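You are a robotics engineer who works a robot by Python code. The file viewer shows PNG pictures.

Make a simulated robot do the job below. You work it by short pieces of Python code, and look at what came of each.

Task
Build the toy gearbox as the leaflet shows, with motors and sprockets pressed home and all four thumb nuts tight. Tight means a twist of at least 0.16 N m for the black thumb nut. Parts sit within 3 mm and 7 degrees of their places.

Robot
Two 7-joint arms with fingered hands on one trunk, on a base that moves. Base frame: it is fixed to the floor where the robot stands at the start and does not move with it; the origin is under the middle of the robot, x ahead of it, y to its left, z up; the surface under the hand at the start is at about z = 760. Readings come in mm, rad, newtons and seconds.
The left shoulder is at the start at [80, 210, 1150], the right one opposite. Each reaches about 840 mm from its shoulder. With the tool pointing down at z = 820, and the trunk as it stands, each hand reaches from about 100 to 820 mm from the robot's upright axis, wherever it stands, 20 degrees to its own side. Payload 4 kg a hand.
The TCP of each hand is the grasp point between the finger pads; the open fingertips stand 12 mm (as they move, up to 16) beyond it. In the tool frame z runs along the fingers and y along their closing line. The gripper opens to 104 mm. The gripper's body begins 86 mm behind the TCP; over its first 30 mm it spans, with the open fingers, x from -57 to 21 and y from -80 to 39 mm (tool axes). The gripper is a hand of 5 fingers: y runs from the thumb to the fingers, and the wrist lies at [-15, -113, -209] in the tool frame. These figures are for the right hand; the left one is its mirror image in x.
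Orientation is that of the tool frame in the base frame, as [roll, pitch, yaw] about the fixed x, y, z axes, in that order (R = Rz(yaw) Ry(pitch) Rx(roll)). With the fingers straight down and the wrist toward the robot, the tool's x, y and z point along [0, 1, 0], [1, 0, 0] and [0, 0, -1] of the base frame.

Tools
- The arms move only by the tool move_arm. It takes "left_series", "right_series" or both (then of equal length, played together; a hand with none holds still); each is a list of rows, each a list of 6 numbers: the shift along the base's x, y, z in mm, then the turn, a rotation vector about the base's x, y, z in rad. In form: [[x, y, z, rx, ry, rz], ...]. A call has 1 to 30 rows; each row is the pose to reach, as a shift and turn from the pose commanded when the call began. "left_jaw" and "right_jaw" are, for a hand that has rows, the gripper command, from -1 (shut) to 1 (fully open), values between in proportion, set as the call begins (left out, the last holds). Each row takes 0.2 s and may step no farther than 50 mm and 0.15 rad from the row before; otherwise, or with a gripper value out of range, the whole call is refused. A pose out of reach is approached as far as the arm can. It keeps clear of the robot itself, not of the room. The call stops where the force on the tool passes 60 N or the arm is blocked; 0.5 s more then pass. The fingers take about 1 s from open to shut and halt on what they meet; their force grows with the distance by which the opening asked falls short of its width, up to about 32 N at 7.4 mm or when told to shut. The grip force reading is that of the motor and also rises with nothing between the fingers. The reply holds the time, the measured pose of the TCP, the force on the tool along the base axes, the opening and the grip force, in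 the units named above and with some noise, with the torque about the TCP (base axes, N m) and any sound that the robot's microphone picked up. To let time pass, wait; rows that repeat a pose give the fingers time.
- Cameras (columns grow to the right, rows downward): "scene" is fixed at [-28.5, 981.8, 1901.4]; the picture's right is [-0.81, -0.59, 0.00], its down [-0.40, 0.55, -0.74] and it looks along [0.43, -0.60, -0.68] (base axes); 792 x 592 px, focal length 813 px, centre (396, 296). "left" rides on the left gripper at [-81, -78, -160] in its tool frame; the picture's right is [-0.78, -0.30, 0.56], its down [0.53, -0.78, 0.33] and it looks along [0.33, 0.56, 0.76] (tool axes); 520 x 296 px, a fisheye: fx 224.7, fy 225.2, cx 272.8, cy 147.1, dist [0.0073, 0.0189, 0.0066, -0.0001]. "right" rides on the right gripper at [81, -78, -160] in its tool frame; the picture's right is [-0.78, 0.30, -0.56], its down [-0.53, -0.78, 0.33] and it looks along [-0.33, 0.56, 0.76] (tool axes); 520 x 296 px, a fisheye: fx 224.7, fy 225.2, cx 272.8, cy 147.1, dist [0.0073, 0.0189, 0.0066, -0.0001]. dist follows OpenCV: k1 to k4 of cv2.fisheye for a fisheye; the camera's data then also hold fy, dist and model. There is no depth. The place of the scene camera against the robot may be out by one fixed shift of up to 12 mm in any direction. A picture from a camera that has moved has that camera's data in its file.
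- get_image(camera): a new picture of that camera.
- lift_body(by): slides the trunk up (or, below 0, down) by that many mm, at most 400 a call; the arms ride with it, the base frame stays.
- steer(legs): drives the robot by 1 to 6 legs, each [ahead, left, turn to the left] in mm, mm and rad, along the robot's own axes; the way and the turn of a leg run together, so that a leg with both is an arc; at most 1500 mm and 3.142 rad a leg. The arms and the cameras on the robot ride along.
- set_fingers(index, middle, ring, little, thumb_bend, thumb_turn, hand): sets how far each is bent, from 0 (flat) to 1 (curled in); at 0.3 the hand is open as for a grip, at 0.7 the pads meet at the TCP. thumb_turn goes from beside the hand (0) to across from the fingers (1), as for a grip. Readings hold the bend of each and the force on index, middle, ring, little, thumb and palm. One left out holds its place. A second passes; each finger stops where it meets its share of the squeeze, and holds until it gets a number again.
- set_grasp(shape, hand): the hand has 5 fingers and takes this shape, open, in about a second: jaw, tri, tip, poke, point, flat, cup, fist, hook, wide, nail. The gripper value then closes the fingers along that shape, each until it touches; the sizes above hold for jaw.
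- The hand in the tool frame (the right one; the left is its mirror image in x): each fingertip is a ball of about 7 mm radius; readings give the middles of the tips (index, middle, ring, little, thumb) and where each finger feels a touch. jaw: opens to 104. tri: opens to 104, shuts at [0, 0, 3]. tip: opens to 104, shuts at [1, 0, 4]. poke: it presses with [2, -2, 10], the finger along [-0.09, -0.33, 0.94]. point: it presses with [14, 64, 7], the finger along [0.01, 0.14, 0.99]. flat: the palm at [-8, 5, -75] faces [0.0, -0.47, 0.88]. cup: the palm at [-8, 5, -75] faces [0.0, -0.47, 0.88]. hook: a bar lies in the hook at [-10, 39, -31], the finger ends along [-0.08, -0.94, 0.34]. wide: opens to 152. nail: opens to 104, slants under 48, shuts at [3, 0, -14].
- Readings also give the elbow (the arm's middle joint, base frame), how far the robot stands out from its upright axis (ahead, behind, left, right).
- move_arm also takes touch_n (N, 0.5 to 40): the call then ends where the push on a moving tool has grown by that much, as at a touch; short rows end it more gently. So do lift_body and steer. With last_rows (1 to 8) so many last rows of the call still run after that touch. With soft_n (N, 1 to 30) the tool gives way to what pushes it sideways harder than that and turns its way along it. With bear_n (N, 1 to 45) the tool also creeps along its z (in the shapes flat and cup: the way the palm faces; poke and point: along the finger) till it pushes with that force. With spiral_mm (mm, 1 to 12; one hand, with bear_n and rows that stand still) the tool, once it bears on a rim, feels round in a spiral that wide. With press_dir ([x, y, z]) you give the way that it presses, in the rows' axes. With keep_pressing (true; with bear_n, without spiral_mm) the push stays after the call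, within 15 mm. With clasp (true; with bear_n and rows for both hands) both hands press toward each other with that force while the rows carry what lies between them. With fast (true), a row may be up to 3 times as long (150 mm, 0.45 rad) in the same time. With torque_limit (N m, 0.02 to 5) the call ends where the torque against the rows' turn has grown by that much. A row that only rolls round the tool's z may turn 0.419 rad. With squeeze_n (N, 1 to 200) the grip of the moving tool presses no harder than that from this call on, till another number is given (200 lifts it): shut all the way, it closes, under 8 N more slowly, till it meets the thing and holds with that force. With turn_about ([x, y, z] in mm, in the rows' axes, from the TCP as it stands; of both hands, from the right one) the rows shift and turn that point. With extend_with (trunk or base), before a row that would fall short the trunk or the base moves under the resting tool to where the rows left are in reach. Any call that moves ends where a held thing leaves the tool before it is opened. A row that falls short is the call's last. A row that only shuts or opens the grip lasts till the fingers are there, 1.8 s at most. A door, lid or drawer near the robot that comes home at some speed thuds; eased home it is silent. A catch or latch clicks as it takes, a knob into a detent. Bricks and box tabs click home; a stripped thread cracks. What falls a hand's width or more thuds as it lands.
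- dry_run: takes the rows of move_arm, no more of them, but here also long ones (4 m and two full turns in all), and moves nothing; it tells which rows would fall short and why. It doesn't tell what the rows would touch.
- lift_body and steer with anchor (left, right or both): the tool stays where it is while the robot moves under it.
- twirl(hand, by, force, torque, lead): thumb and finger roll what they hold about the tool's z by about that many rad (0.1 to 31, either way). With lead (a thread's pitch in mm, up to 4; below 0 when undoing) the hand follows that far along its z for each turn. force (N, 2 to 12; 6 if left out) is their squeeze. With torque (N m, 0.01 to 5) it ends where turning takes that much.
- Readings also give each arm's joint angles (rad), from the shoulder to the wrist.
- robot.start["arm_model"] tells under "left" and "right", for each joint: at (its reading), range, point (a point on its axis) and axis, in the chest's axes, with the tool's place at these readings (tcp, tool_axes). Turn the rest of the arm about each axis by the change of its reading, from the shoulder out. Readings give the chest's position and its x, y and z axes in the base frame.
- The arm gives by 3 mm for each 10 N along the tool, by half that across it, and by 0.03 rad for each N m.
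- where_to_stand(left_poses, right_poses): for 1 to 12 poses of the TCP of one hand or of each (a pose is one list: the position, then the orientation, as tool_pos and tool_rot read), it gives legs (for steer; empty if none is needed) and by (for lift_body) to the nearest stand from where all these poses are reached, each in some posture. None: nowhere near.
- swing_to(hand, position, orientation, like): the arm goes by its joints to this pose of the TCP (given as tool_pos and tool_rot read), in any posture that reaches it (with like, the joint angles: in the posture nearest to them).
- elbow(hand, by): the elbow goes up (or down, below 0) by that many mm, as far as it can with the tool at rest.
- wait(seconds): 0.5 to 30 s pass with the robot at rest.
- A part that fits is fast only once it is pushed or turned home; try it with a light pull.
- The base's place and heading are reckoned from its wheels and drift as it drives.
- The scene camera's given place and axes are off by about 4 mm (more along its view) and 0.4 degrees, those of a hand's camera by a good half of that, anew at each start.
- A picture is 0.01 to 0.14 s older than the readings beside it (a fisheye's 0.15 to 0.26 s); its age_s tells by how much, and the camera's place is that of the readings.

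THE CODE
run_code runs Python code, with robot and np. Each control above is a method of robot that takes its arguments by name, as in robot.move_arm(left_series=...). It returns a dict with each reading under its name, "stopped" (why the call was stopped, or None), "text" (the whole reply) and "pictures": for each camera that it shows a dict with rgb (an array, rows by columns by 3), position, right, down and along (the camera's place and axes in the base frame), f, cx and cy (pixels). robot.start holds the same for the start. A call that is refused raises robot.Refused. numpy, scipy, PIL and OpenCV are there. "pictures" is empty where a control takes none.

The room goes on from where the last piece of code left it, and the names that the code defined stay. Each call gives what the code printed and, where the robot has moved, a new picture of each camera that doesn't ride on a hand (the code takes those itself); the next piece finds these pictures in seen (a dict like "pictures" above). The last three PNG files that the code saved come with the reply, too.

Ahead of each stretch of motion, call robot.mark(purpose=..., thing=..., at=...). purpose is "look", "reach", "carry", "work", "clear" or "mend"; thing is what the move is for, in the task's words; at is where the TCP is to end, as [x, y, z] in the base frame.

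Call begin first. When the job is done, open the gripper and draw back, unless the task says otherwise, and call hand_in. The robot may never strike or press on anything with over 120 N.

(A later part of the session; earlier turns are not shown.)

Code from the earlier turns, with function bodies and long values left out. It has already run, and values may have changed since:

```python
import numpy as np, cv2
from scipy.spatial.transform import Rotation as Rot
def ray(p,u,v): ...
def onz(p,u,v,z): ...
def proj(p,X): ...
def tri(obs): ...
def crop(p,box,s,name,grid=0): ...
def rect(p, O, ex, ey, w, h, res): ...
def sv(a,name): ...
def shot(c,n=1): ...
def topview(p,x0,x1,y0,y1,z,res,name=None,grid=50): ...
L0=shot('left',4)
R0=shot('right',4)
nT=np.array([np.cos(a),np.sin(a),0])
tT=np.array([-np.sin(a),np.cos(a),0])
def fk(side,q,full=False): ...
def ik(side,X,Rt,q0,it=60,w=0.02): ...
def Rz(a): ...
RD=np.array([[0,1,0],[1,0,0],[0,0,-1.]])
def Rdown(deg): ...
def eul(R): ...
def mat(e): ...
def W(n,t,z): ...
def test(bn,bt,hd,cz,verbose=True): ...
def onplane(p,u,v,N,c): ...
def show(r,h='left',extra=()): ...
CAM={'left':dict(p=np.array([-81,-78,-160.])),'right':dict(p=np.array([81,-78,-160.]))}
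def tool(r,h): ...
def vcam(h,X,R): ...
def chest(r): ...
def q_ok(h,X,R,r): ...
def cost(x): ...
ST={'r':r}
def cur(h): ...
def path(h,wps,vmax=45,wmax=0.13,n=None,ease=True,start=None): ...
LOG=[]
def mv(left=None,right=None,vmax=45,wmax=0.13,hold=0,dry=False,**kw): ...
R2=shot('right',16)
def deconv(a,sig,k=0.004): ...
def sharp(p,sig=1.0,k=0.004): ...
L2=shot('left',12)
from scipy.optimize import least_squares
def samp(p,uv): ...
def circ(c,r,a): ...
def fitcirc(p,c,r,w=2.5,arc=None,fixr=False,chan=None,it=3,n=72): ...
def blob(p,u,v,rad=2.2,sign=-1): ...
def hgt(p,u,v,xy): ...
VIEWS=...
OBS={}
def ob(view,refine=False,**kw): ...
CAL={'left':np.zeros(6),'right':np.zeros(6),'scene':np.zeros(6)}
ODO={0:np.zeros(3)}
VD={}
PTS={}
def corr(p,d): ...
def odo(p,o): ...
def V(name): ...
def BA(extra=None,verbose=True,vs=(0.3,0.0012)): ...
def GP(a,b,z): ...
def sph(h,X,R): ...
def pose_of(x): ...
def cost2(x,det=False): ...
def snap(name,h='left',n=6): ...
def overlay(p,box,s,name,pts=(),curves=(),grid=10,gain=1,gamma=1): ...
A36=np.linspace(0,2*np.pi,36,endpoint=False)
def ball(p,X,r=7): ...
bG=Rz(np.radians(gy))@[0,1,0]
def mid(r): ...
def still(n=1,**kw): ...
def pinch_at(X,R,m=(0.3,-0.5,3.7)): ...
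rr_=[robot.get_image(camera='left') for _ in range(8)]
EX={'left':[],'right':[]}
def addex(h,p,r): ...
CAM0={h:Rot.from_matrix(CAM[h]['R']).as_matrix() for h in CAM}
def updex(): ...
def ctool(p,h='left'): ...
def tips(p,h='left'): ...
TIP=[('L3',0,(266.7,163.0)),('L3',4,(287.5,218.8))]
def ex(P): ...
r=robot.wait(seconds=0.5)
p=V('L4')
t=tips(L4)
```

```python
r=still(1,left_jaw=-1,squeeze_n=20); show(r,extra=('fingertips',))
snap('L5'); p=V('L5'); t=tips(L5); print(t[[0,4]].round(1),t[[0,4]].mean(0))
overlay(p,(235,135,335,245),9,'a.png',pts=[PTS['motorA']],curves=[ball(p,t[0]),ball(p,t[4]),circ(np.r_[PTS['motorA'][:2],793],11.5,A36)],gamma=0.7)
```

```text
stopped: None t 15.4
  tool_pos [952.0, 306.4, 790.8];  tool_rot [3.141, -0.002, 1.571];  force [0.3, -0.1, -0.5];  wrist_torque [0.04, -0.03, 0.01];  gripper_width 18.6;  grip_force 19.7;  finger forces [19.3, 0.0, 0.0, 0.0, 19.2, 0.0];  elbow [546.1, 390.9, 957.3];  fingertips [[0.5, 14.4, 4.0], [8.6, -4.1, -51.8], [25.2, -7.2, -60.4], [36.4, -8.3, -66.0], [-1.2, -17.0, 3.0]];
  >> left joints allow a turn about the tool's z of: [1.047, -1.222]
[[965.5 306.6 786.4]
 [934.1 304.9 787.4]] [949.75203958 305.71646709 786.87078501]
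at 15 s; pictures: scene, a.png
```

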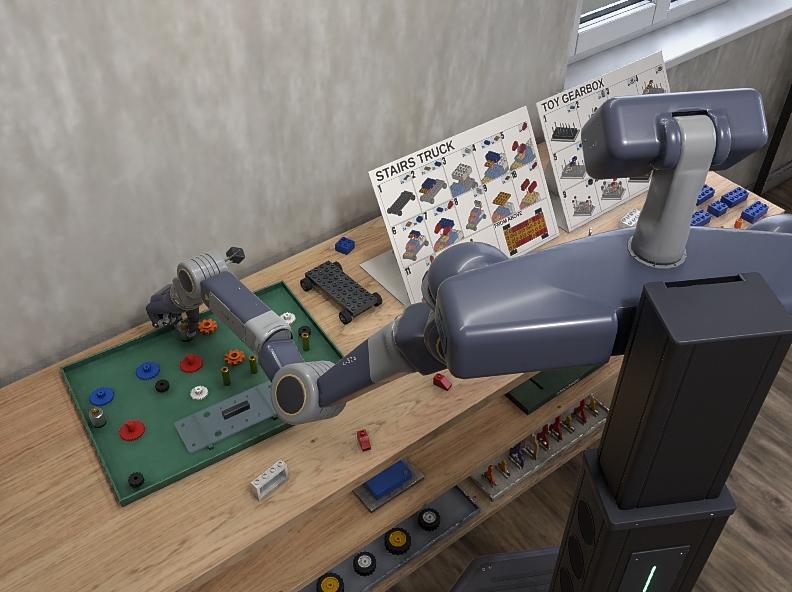

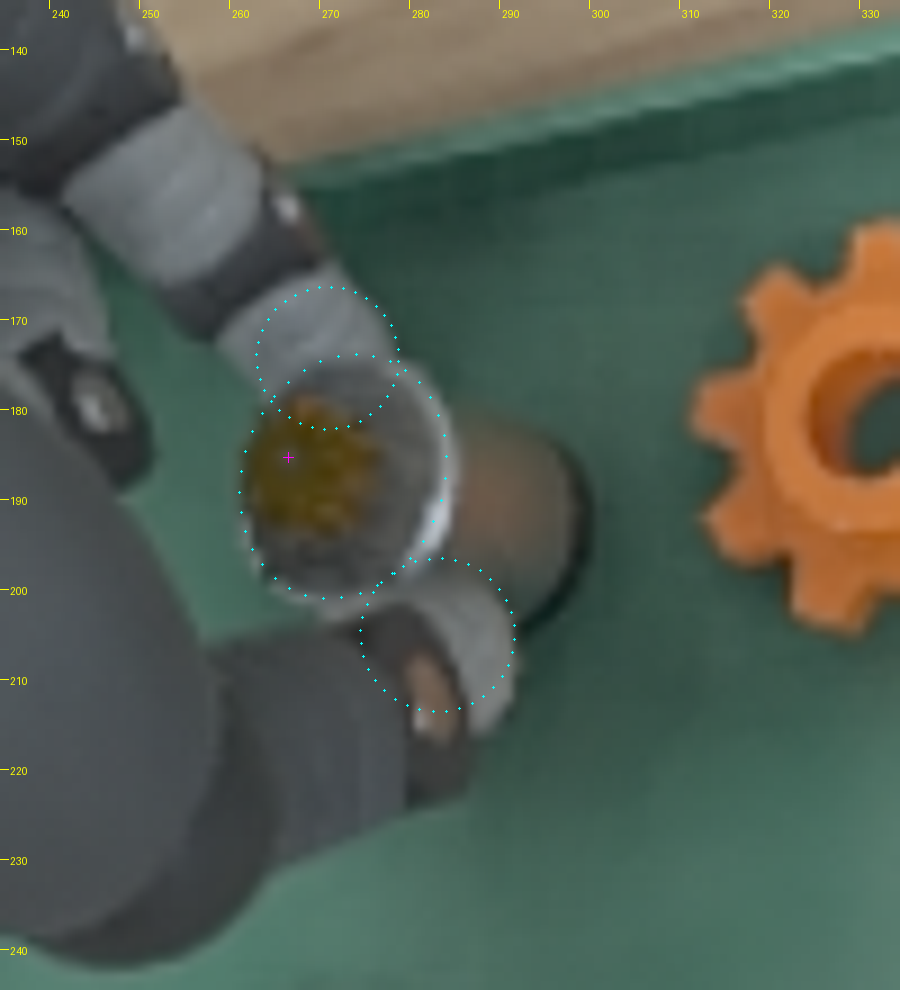

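```python
def camR(p): return Rot.from_matrix(np.array([p['right'],p['down'],p['along']]).T).as_matrix()
def to_tool(name,X):
    # point X (adjusted world of that view) -> tool frame as derived from the raw camera pose
    p=V(name); Xc=camR(p).T@(np.array(X)-p['position']); q=corr(VIEWS[name][0],CAL['left']); Xw=q['position']+camR(q)@Xc
    T,R=ctool(VIEWS[name][0]); return R.T@(Xw-T)
VD['L5']=VD['L4'].copy()
HELD=to_tool('L5',[950.35,306.0,763.5]); print(HELD)
def cur(h):
    if h=='left': return ctool(robot.get_image(camera='left')['pictures']['left'])
    return tool(ST['r'],h)
RG=Rdown(-14)
def carry_wps(Xe,Re,lift=55,zc=885):
    X,R=cur('left'); 
    w=[(X+[0,0,lift*0.55],R)]
    t=X@tT; n=X@nT
    y0=np.degrees(eul(R)[2])-90
    P1=W(0.55*n+0.45*590,0.55*t+0.45*260,zc); w.append((P1,Rdown(0.55*y0+0.45*-20)))
    w.append((W(565,200,zc+5),Rdown(-25)))
    w.append((np.r_[(Xe+50*bG)[:2],max(Xe[2]+8,zc-5)],Rot.from_rotvec(0.2*Rot.from_matrix(Rdown(-25)@Re.T).as_rotvec()).as_matrix()@Re))
    w.append((Xe,Re)); return w
Xe=np.r_[PTS['pocF'][:2],846]-RG@HELD
w=carry_wps(Xe,RG); rows=path('left',w); print(len(rows),(cur('left')[0]+rows[:,:3]).round())
print(mv(left=w,dry=True)['text'])
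```

```text
[-0.4974391  -1.21005147 26.95934972]
20 [[ 951.  306.  814.]
 [ 932.  293.  848.]
 [ 899.  270.  865.]
 [ 865.  245.  876.]
 [ 830.  220.  883.]
 [ 795.  194.  886.]
 [ 760.  168.  887.]
 [ 724.  143.  888.]
 [ 689.  117.  889.]
 [ 655.   89.  890.]
 [ 623.   60.  890.]
 [ 595.   27.  890.]
 [ 569.   -9.  890.]
 [ 546.  -46.  889.]
 [ 525.  -84.  887.]
 [ 506. -124.  886.]
 [ 490. -164.  883.]
 [ 476. -205.  880.]
 [ 468. -234.  875.]
 [ 466. -247.  873.]]
every row is in reach
left fingertips at the last pose, as now bent (base frame): [[480.0, -251.0, 871.0], [464.0, -237.0, 926.0], [465.0, -221.0, 934.0], [467.0, -210.0, 940.0], [449.0, -244.0, 871.0]]
at 15 s; pictures: scene
```

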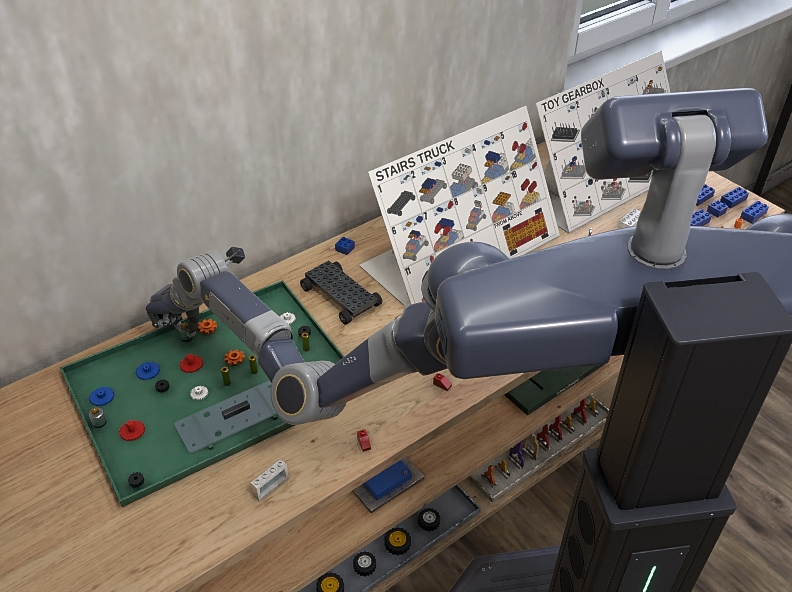

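```python
robot.mark(purpose='carry',thing='first motor to the far pocket',at=[465,-247,797])
r=mv(left=w); show(r,extra=('fingertips','joint angles')); print(r['chest position'])
snap('L6'); addex('left',L6,r); snap('R6','right',16); print(ctool(L6)[0],eul(ctool(L6)[1]))
p=V('L6'); X,R=ctool(L6)
overlay(p,(235,110,475,296),6,'a.png',pts=[PTS[k] for k in('pocF','pocN','postFL','postNL','postFR','scrFL','scrFR')],curves=[circ(X+R@HELD,11,A36),circ(X+R@HELD+[0,0,29],11,A36),circ(PTS['pocF'],11.4,A36)],gamma=0.7)
overlay(sharp(V('R6'),1.0,0.005),(15,25,210,190),7,'b.png',curves=[circ(X+R@HELD,11,A36)],gamma=0.7)
```

```text
stopped: None t 20.5
  tool_pos [467.2, -247.8, 875.7];  tool_rot [-3.14, 0.007, 1.323];  force [0.4, 0.0, -0.1];  wrist_torque [-0.03, 0.03, 0.01];  gripper_width 17.6;  grip_force 20.2;  finger forces [18.4, 0.1, 0.0, 0.0, 18.4, 0.0];  elbow [462.7, 66.4, 996.1];  fingertips [[0.5, 14.4, 4.0], [7.8, -2.4, -57.8], [24.6, -4.1, -65.0], [37.0, -5.1, -69.6], [-1.2, -17.0, 3.0]];  joint angles [-0.326, 1.08, -0.876, 1.047, 0.108, -1.81, 1.471];
  >> left joints allow a turn about the tool's z of: [2.793, -0.873]
[131.0, 201.5, 1150.5]
[ 466.46904285 -247.94081831  876.17412206] [-3.13995566  0.00338012  1.3247779 ]
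at 21 s; pictures: scene, a.png, b.png
```

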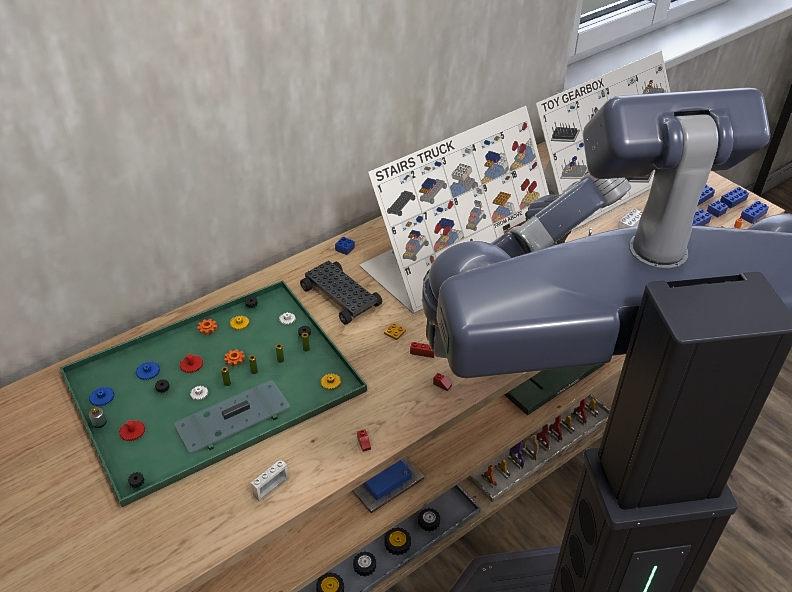

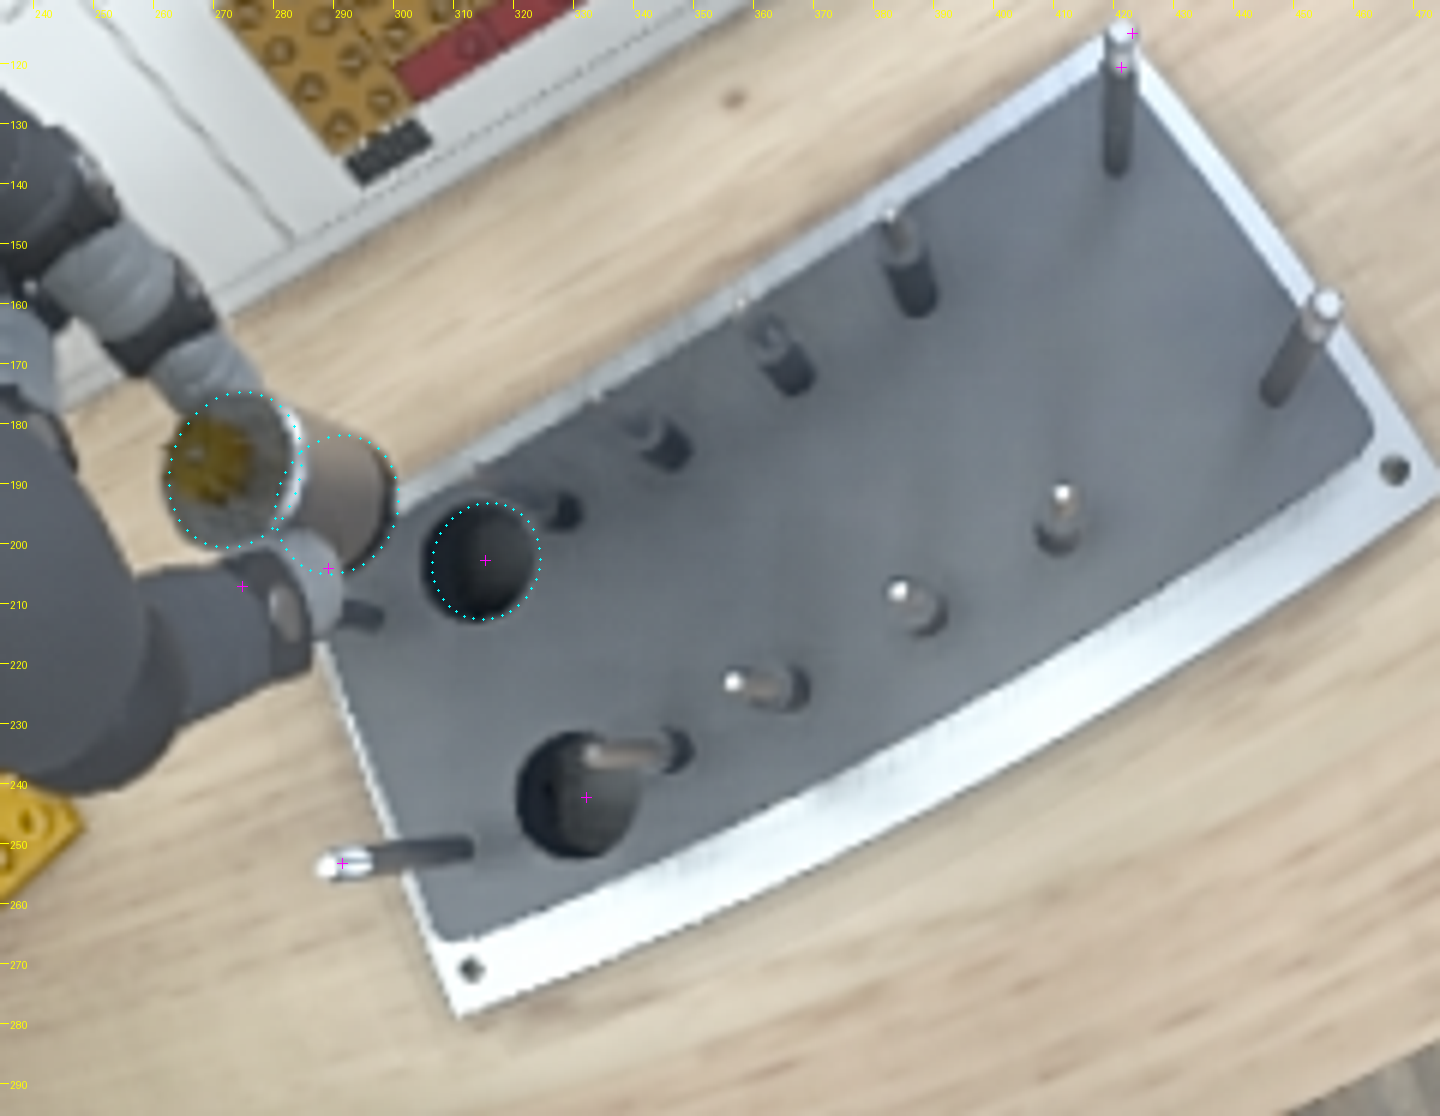

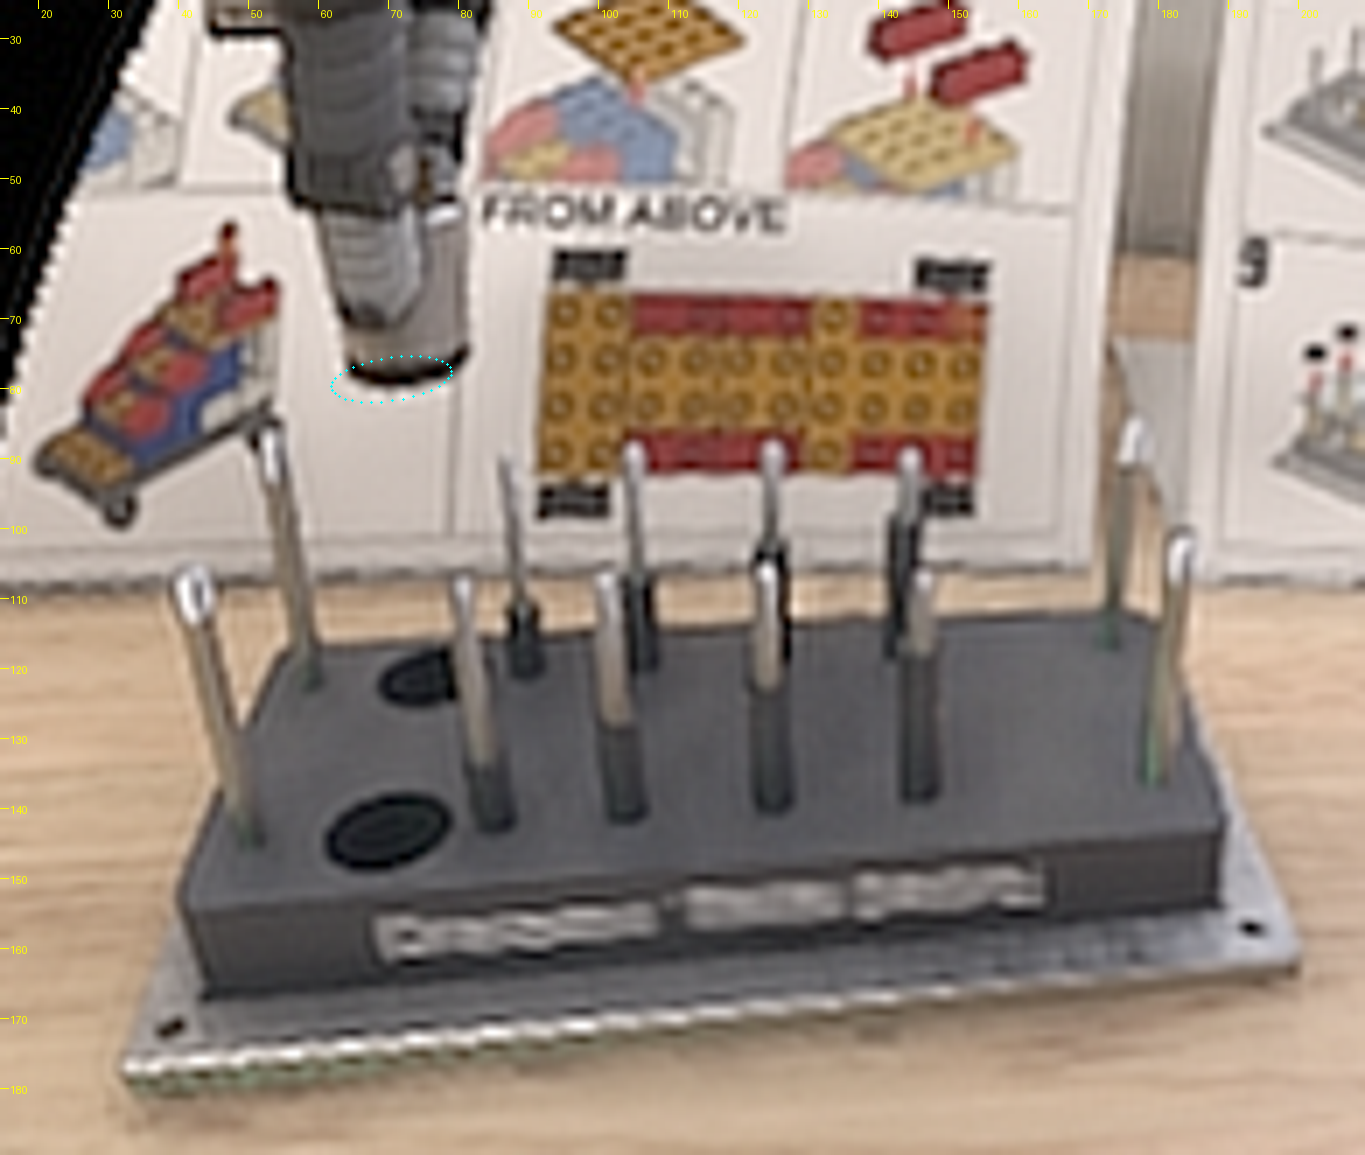

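```python
L6['rgb']=shot('left',16)['rgb']
overlay(L6,(280,175,400,285),11,'a.png',gamma=1.0); overlay(L6,(345,105,480,225),10,'b.png')
overlay(L6,(250,165,345,225),14,'c.png',gain=1.2)
```

```text
at 21 s; pictures: a.png, b.png, c.png
```

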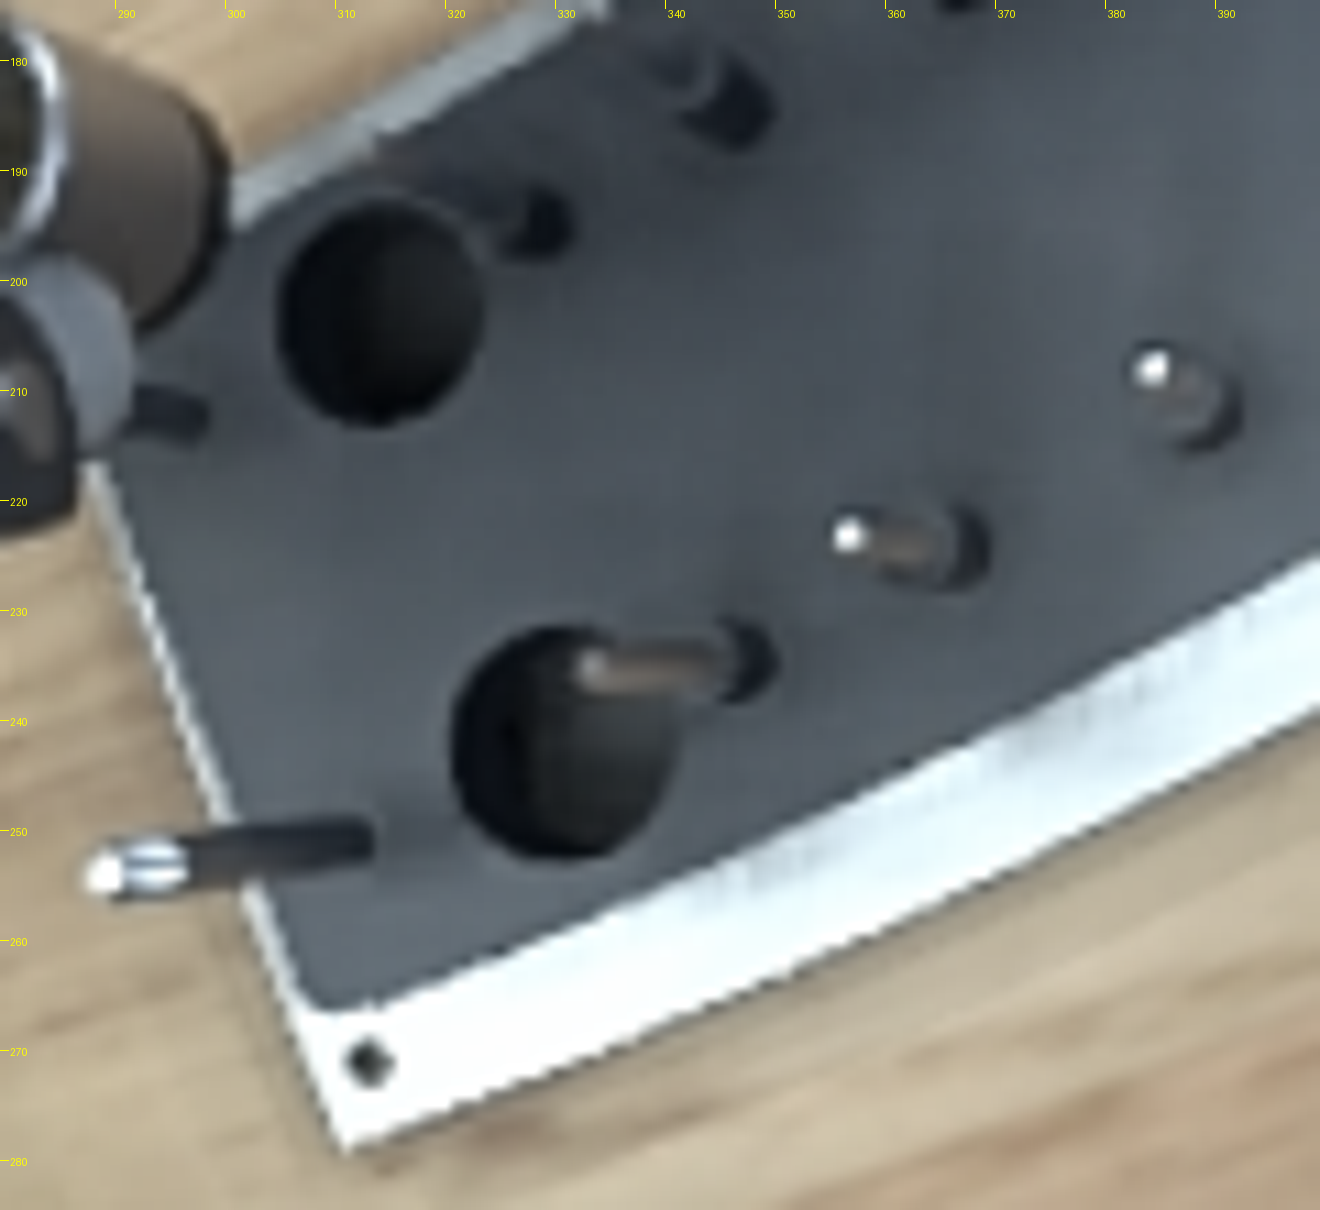

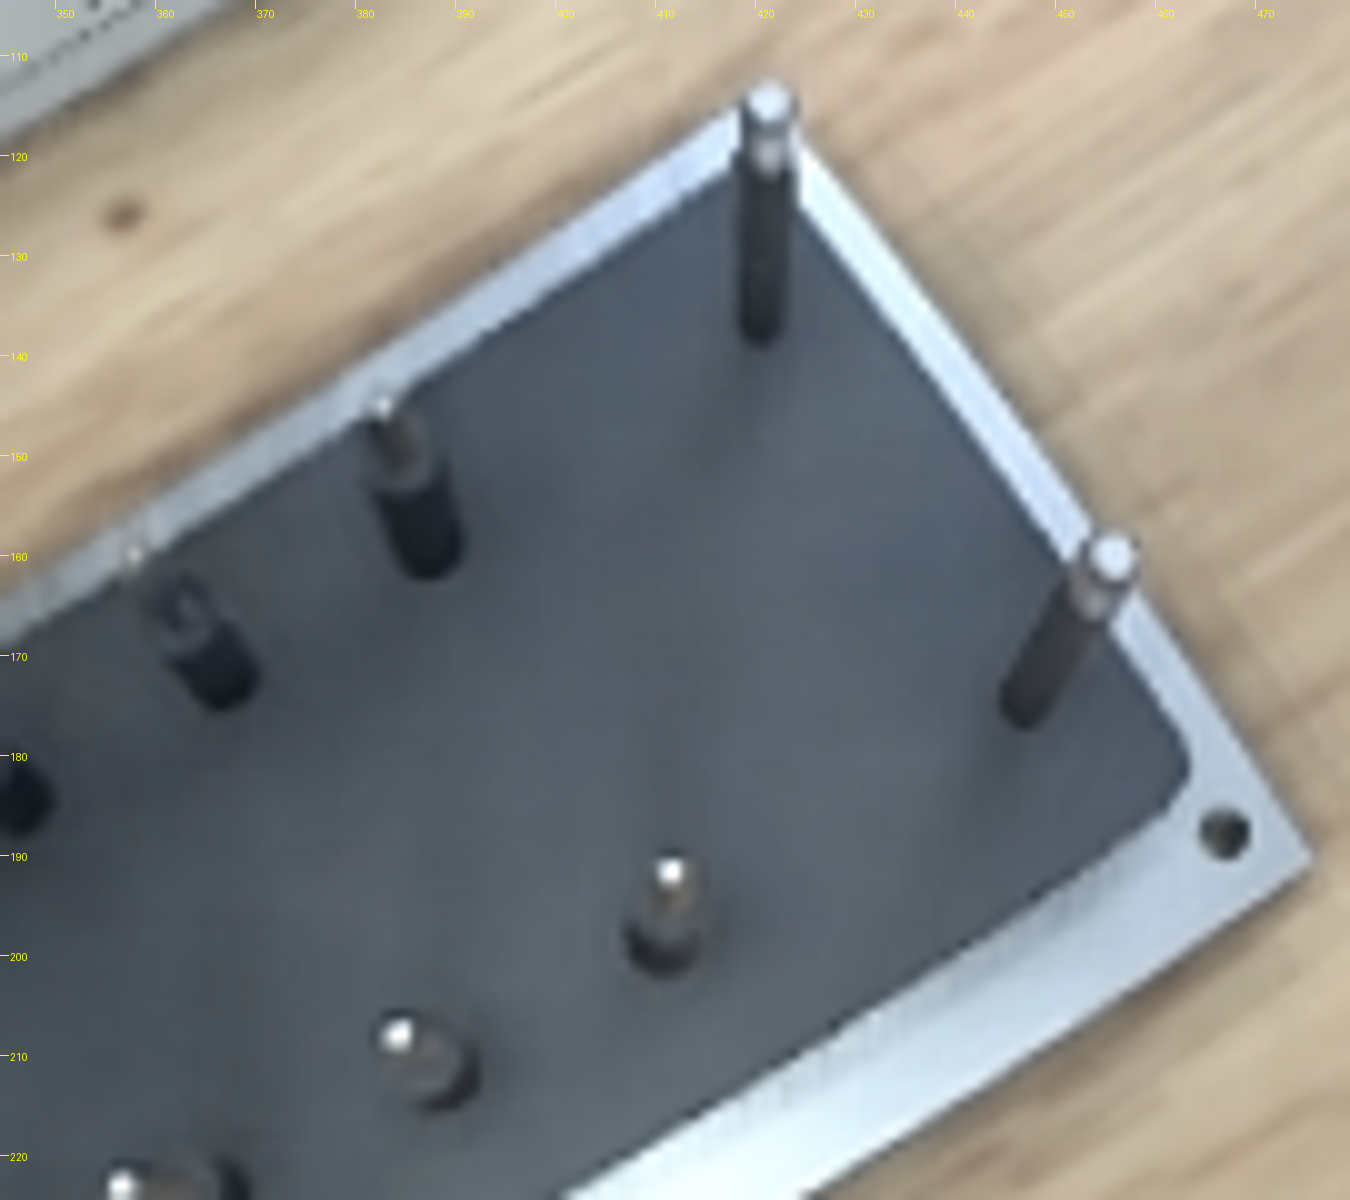

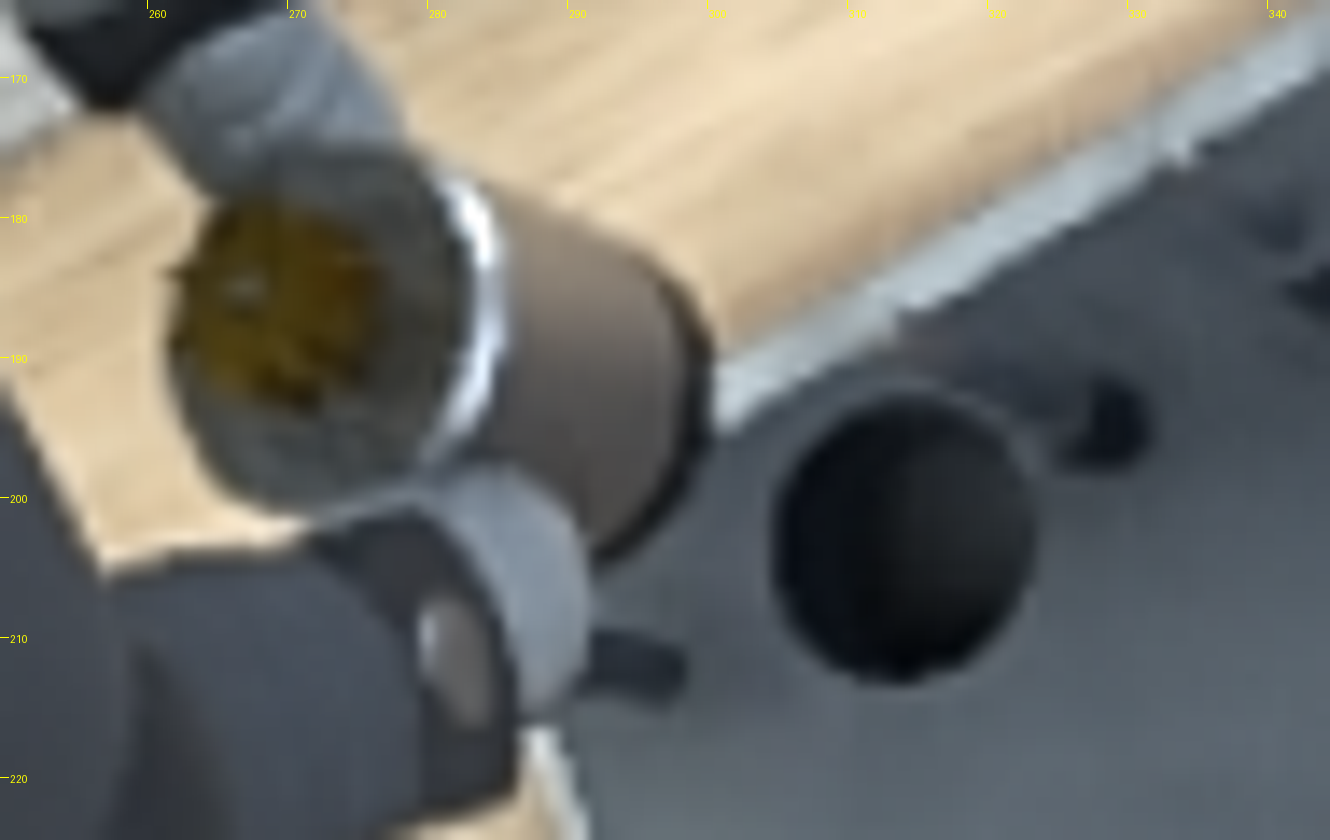

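```python
GM=dict(x=426.,y=-298.,yaw=-14.06,h=25.,bp=83.5,bm=59.5,bw=38.6,by=14.3,bb=-12.3,br=-39.,zs=768.,zb=788.5,zpin=834.,zred=833.,zpost=839.,sa=47.3,sb=100.,so=0.)
def gpt(g,a,b,z):
    c,s=np.cos(np.radians(g['yaw'])),np.sin(np.radians(g['yaw'])); return np.array([g['x']+c*a-s*b,g['y']+s*a+c*b,z])
def gloc(g,k):
    if k=='knot2': return None
    sg=1 if k[-1]=='F' or k[-2]=='F' else -1
    if k.startswith('post'): return sg*g['h'],g['bp']*(1 if k[-1]=='L' else -1),g['zpost']
    if k.startswith('foot'): return sg*g['h'],g['bp']*(1 if k[-1]=='L' else -1),g['zb']
    if k.startswith('scr'): return sg*g['sa'],g['so']+g['sb']*(1 if k[-1]=='L' else -1),g['zs']
    if k.startswith('poc'): return sg*g['h'],g['bm'],g['zb']
    if k.startswith('pin'): return sg*g['h'],g['b'+k[3]],g['zred'] if k[3]=='r' else g['zpin']
    if k.startswith('col'): return sg*g['h'],g['b'+k[3]],g['zb']
def GX(k,g=None): g=g or GM; return gpt(g,*gloc(g,k))
GOB={}
def gob(v,k,uv,s=0.3): GOB.setdefault(v,{})[k]=(np.array(uv,float),s)
for k in ('scrFL','scrNL','scrFR','scrNR','pocF','pocN','postFL','postNL','postFR','postNR'):
    for v,uv in OBS.get(k,{}).items():
        if (v,k)!=('L1','postFR'): gob(v,k,uv,0.35 if k[:3]=='scr' else 0.5)
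for k,uv in dict(pinwN=(82,107.3),pinyN=(102.8,106),pinbN=(125.5,105.6),pinrN=(148,106),pinwF=(88.3,89.5),pinyF=(106.5,88),pinbF=(126.4,87.3),pinrF=(146,88.3)).items(): gob('R3',k,uv,0.6)
for k,uv in dict(footNL=(51.3,144.6),footNR=(181.3,135),footFL=(60.3,122),footFR=(174.6,116.2),colwN=(86.6,142.3),colyN=(105.6,141),colbN=(126.7,139.4),colrN=(147.7,137.8)).items(): gob('R3',k,uv,0.6)
for k,uv in dict(scrNL=(313,271),scrNR=(466.8,187.7)).items(): gob('L6',k,blob(L6,*uv,rad=3),0.2)
for k,uv in dict(pinyN=(356.6,223.1),pinbN=(384.3,207.9),pinrN=(411.5,191.4),postNR=(455.6,159.8),postFR=(421.3,114.6)).items(): gob('L6',k,blob(L6,*uv,rad=2.2,sign=1),0.25)
for k,uv in dict(pinwN=(333,235.2),postNL=(288.8,254),pinrF=(382.6,145.2),pinbF=(357.9,159.8),pinyF=(333.7,175.5),pinwF=(313.2,188),footNL=(311.6,250.8),footFL=(296.4,212.5),footFR=(420.4,137),footNR=(446.8,175),
   colwF=(328.8,194.9),colyF=(346.6,184.8),colbF=(366.9,172.2),colrF=(387.4,159),colwN=(346.6,234.5),colyN=(365.9,224.4),colbN=(388.5,211.8),colrN=(410.6,198.3)).items(): gob('L6',k,uv,0.45)
p=V('L6')
for k in('pocF','pocN'):
    c,rr,e=fitcirc(p,PTS[k]+[0,1,0],11.5,w=2.5); print(k,c,rr,e); gob('L6',k,proj(p,c),0.2)
GD={}
def GV(v): p,c,e=VIEWS[v]; q=corr(p,CAL[c]+GD.get(v,VD.get(v,0))); return odo(q,ODO[e]) if e in ODO else q
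def gfit(verbose=True,vs=(0.6,0.0015)):
    keys=list(GM); vn=list(GOB)
    x0=np.r_[[GM[k] for k in keys],np.concatenate([GD.get(v,np.zeros(6)) for v in vn])]
    def un(x):
        for i,k in enumerate(keys): GM[k]=x[i]
        for i,v in enumerate(vn): GD[v]=x[len(keys)+6*i:len(keys)+6*i+6].copy()
    def f(x):
        un(x); out=[]; cache={}
        for v in vn:
            ks=list(GOB[v]); 
            for k in ks:
                if k not in cache: cache[k]=GX(k)
            e=((proj(GV(v),np.array([cache[k] for k in ks]))-np.array([GOB[v][k][0] for k in ks]))/np.array([GOB[v][k][1] for k in ks])[:,None]).ravel()
            out.append(np.sign(e)*np.sqrt(2*(np.sqrt(1+e*e)-1)+1e-18))
            m=1 if VIEWS[v][1]=='left' else 2.5
            out.append(GD[v]/np.r_[[vs[0]*m]*3,[vs[1]*m]*3])
        return np.concatenate(out)
    o=least_squares(f,x0,x_scale='jac',max_nfev=40); un(o.x); sd=np.sqrt(np.diag(np.linalg.inv(o.jac.T@o.jac)))
    if verbose:
        print('cost',round(o.cost,1),{k:(round(float(GM[k]),2),round(float(sd[i]),2)) for i,k in enumerate(keys)})
        for v in vn:
            print(v,GD[v][:3].round(1),(GD[v][3:]*1000).round(1),[(k,(proj(GV(v),GX(k))-GOB[v][k][0]).round(1).tolist()) for k in GOB[v] if np.linalg.norm(proj(GV(v),GX(k))-GOB[v][k][0])>2*GOB[v][k][1]])
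gfit()
```

```text
pocF [ 465.47218452 -245.49205532  788.67887524] 12.027228581289693 0.11574770755076447
pocN [ 417.03574004 -233.72729657  788.69956819] 12.003639781493469 0.11153195755263745
cost 21.7 {'x': (426.51, 0.53), 'y': (-297.24, 0.6), 'yaw': (-13.82, 0.09), 'h': (24.82, 0.11), 'bp': (83.38, 0.3), 'bm': (58.51, 0.29), 'bw': (38.38, 0.31), 'by': (14.79, 0.24), 'bb': (-12.12, 0.23), 'br': (-38.73, 0.25), 'zs': (769.76, 0.98), 'zb': (789.69, 0.94), 'zpin': (835.64, 0.86), 'zred': (834.12, 0.96), 'zpost': (840.64, 0.83), 'sa': (47.29, 0.21), 'sb': (99.64, 0.34), 'so': (-0.12, 0.23)}
S0 [ 0.  -0.   0.1] [ 0.5 -0.2  0.4] []
L1 [0.  0.2 0.1] [-0.3 -0.3  0.8] []
R0 [-0.2 -0.4  0.2] [ 1.5 -0.3  0.4] []
R1 [ 0.1  0.5 -0.6] [-1.   0.4  0.2] []
R3 [-1.6 -1.2  0.2] [ 1.5  0.3 -0.7] [('footNL', [1.2, 0.3])]
L6 [ 0.4 -0.1 -0.3] [-0.2  0.7 -0.6] []
at 21 s; pictures: none, as the robot has not moved
```

```python
def intool(name):
    # the view expressed in the tool frame, turned so that z is up (x = tool y, y = tool x)
    p0=VIEWS[name][0]; q=corr(p0,CAL['left']); T,R=ctool(p0); M=RD@R.T; o=dict(q)
    o.update(position=M@(q['position']-T),right=M@q['right'],down=M@q['down'],along=M@q['along']); return o
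pt=intool('L6'); hb=RD@HELD
print(hb,fitcirc(pt,hb,11,w=2,arc=(190,300),fixr=True),fitcirc(pt,hb+[0,0,28.5],11.3,w=1.5,arc=(70,190),fixr=True))
def gtool(name):
    # tool pose in the gearbox model's frame
    p0=VIEWS[name][0]; q=corr(p0,CAL['left']); T,R=ctool(p0); g=GV(name); M=camR(g)@camR(q).T
    return g['position']+M@(T-q['position']),M@R
def rel(d,rv=None,**kw):
    X,R=cur('left'); R2_=R if rv is None else Rot.from_rotvec(rv).as_matrix()@R
    return mv(left=[(X+np.array(d,float),R2_)],**kw)
T,R=gtool('L6'); b=T+R@HELD; tgt=GX('pocF')+[0,0,4]; print(b,tgt,R[:,2])
d=tgt-b; X,Rc_=cur('left')
r=mv(left=[(X+[d[0],d[1],d[2]*0.5],Rc_),(X+d,Rc_)],vmax=20); show(r)
snap('L7',n=12); addex('left',L7,r); snap('R7','right',16)
p=GV('L7'); T,R=gtool('L7'); print(T+R@HELD)
overlay(p,(245,160,345,260),12,'a.png',pts=[GX(k) for k in('pinwN','pinwF','postNL','footNL')],curves=[circ(T+R@HELD,11,A36),circ(GX('pocF'),12,A36),circ(GX('pocN'),12,A36)],gamma=0.7)
overlay(sharp(GV('R7'),1.0,0.005),(35,70,135,160),12,'b.png',curves=[circ(T+R@HELD,11,A36),circ(GX('pocN'),12,A36)],gamma=0.7)
```

```text
[ -1.21005147  -0.4974391  -26.95934972] (array([ -0.97713559,  -0.40634866, -26.95934972]), 11, np.float64(0.15438271581011698)) (array([-1.73077987,  0.41833117,  1.54065028]), 11.3, np.float64(0.21832033934904604))
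[ 464.70496849 -248.70507441  849.19293401] [ 464.58856676 -246.34822718  793.68798488] [-0.00291763 -0.00356354 -0.99998939]
stopped: None t 21.9
  tool_pos [464.0, -244.7, 820.0];  tool_rot [-3.138, 0.005, 1.323];  force [-0.3, -0.1, -0.3];  wrist_torque [0.02, 0.0, 0.02];  gripper_width 17.5;  grip_force 20.2;  finger forces [18.2, 0.0, 0.0, 0.0, 18.3, 0.0];  elbow [457.7, 80.2, 974.2];
  >> left joints allow a turn about the tool's z of: [2.618, -0.698]
[ 464.2265065  -244.49742029  793.08163902]
at 22 s; pictures: scene, a.png, b.png
```

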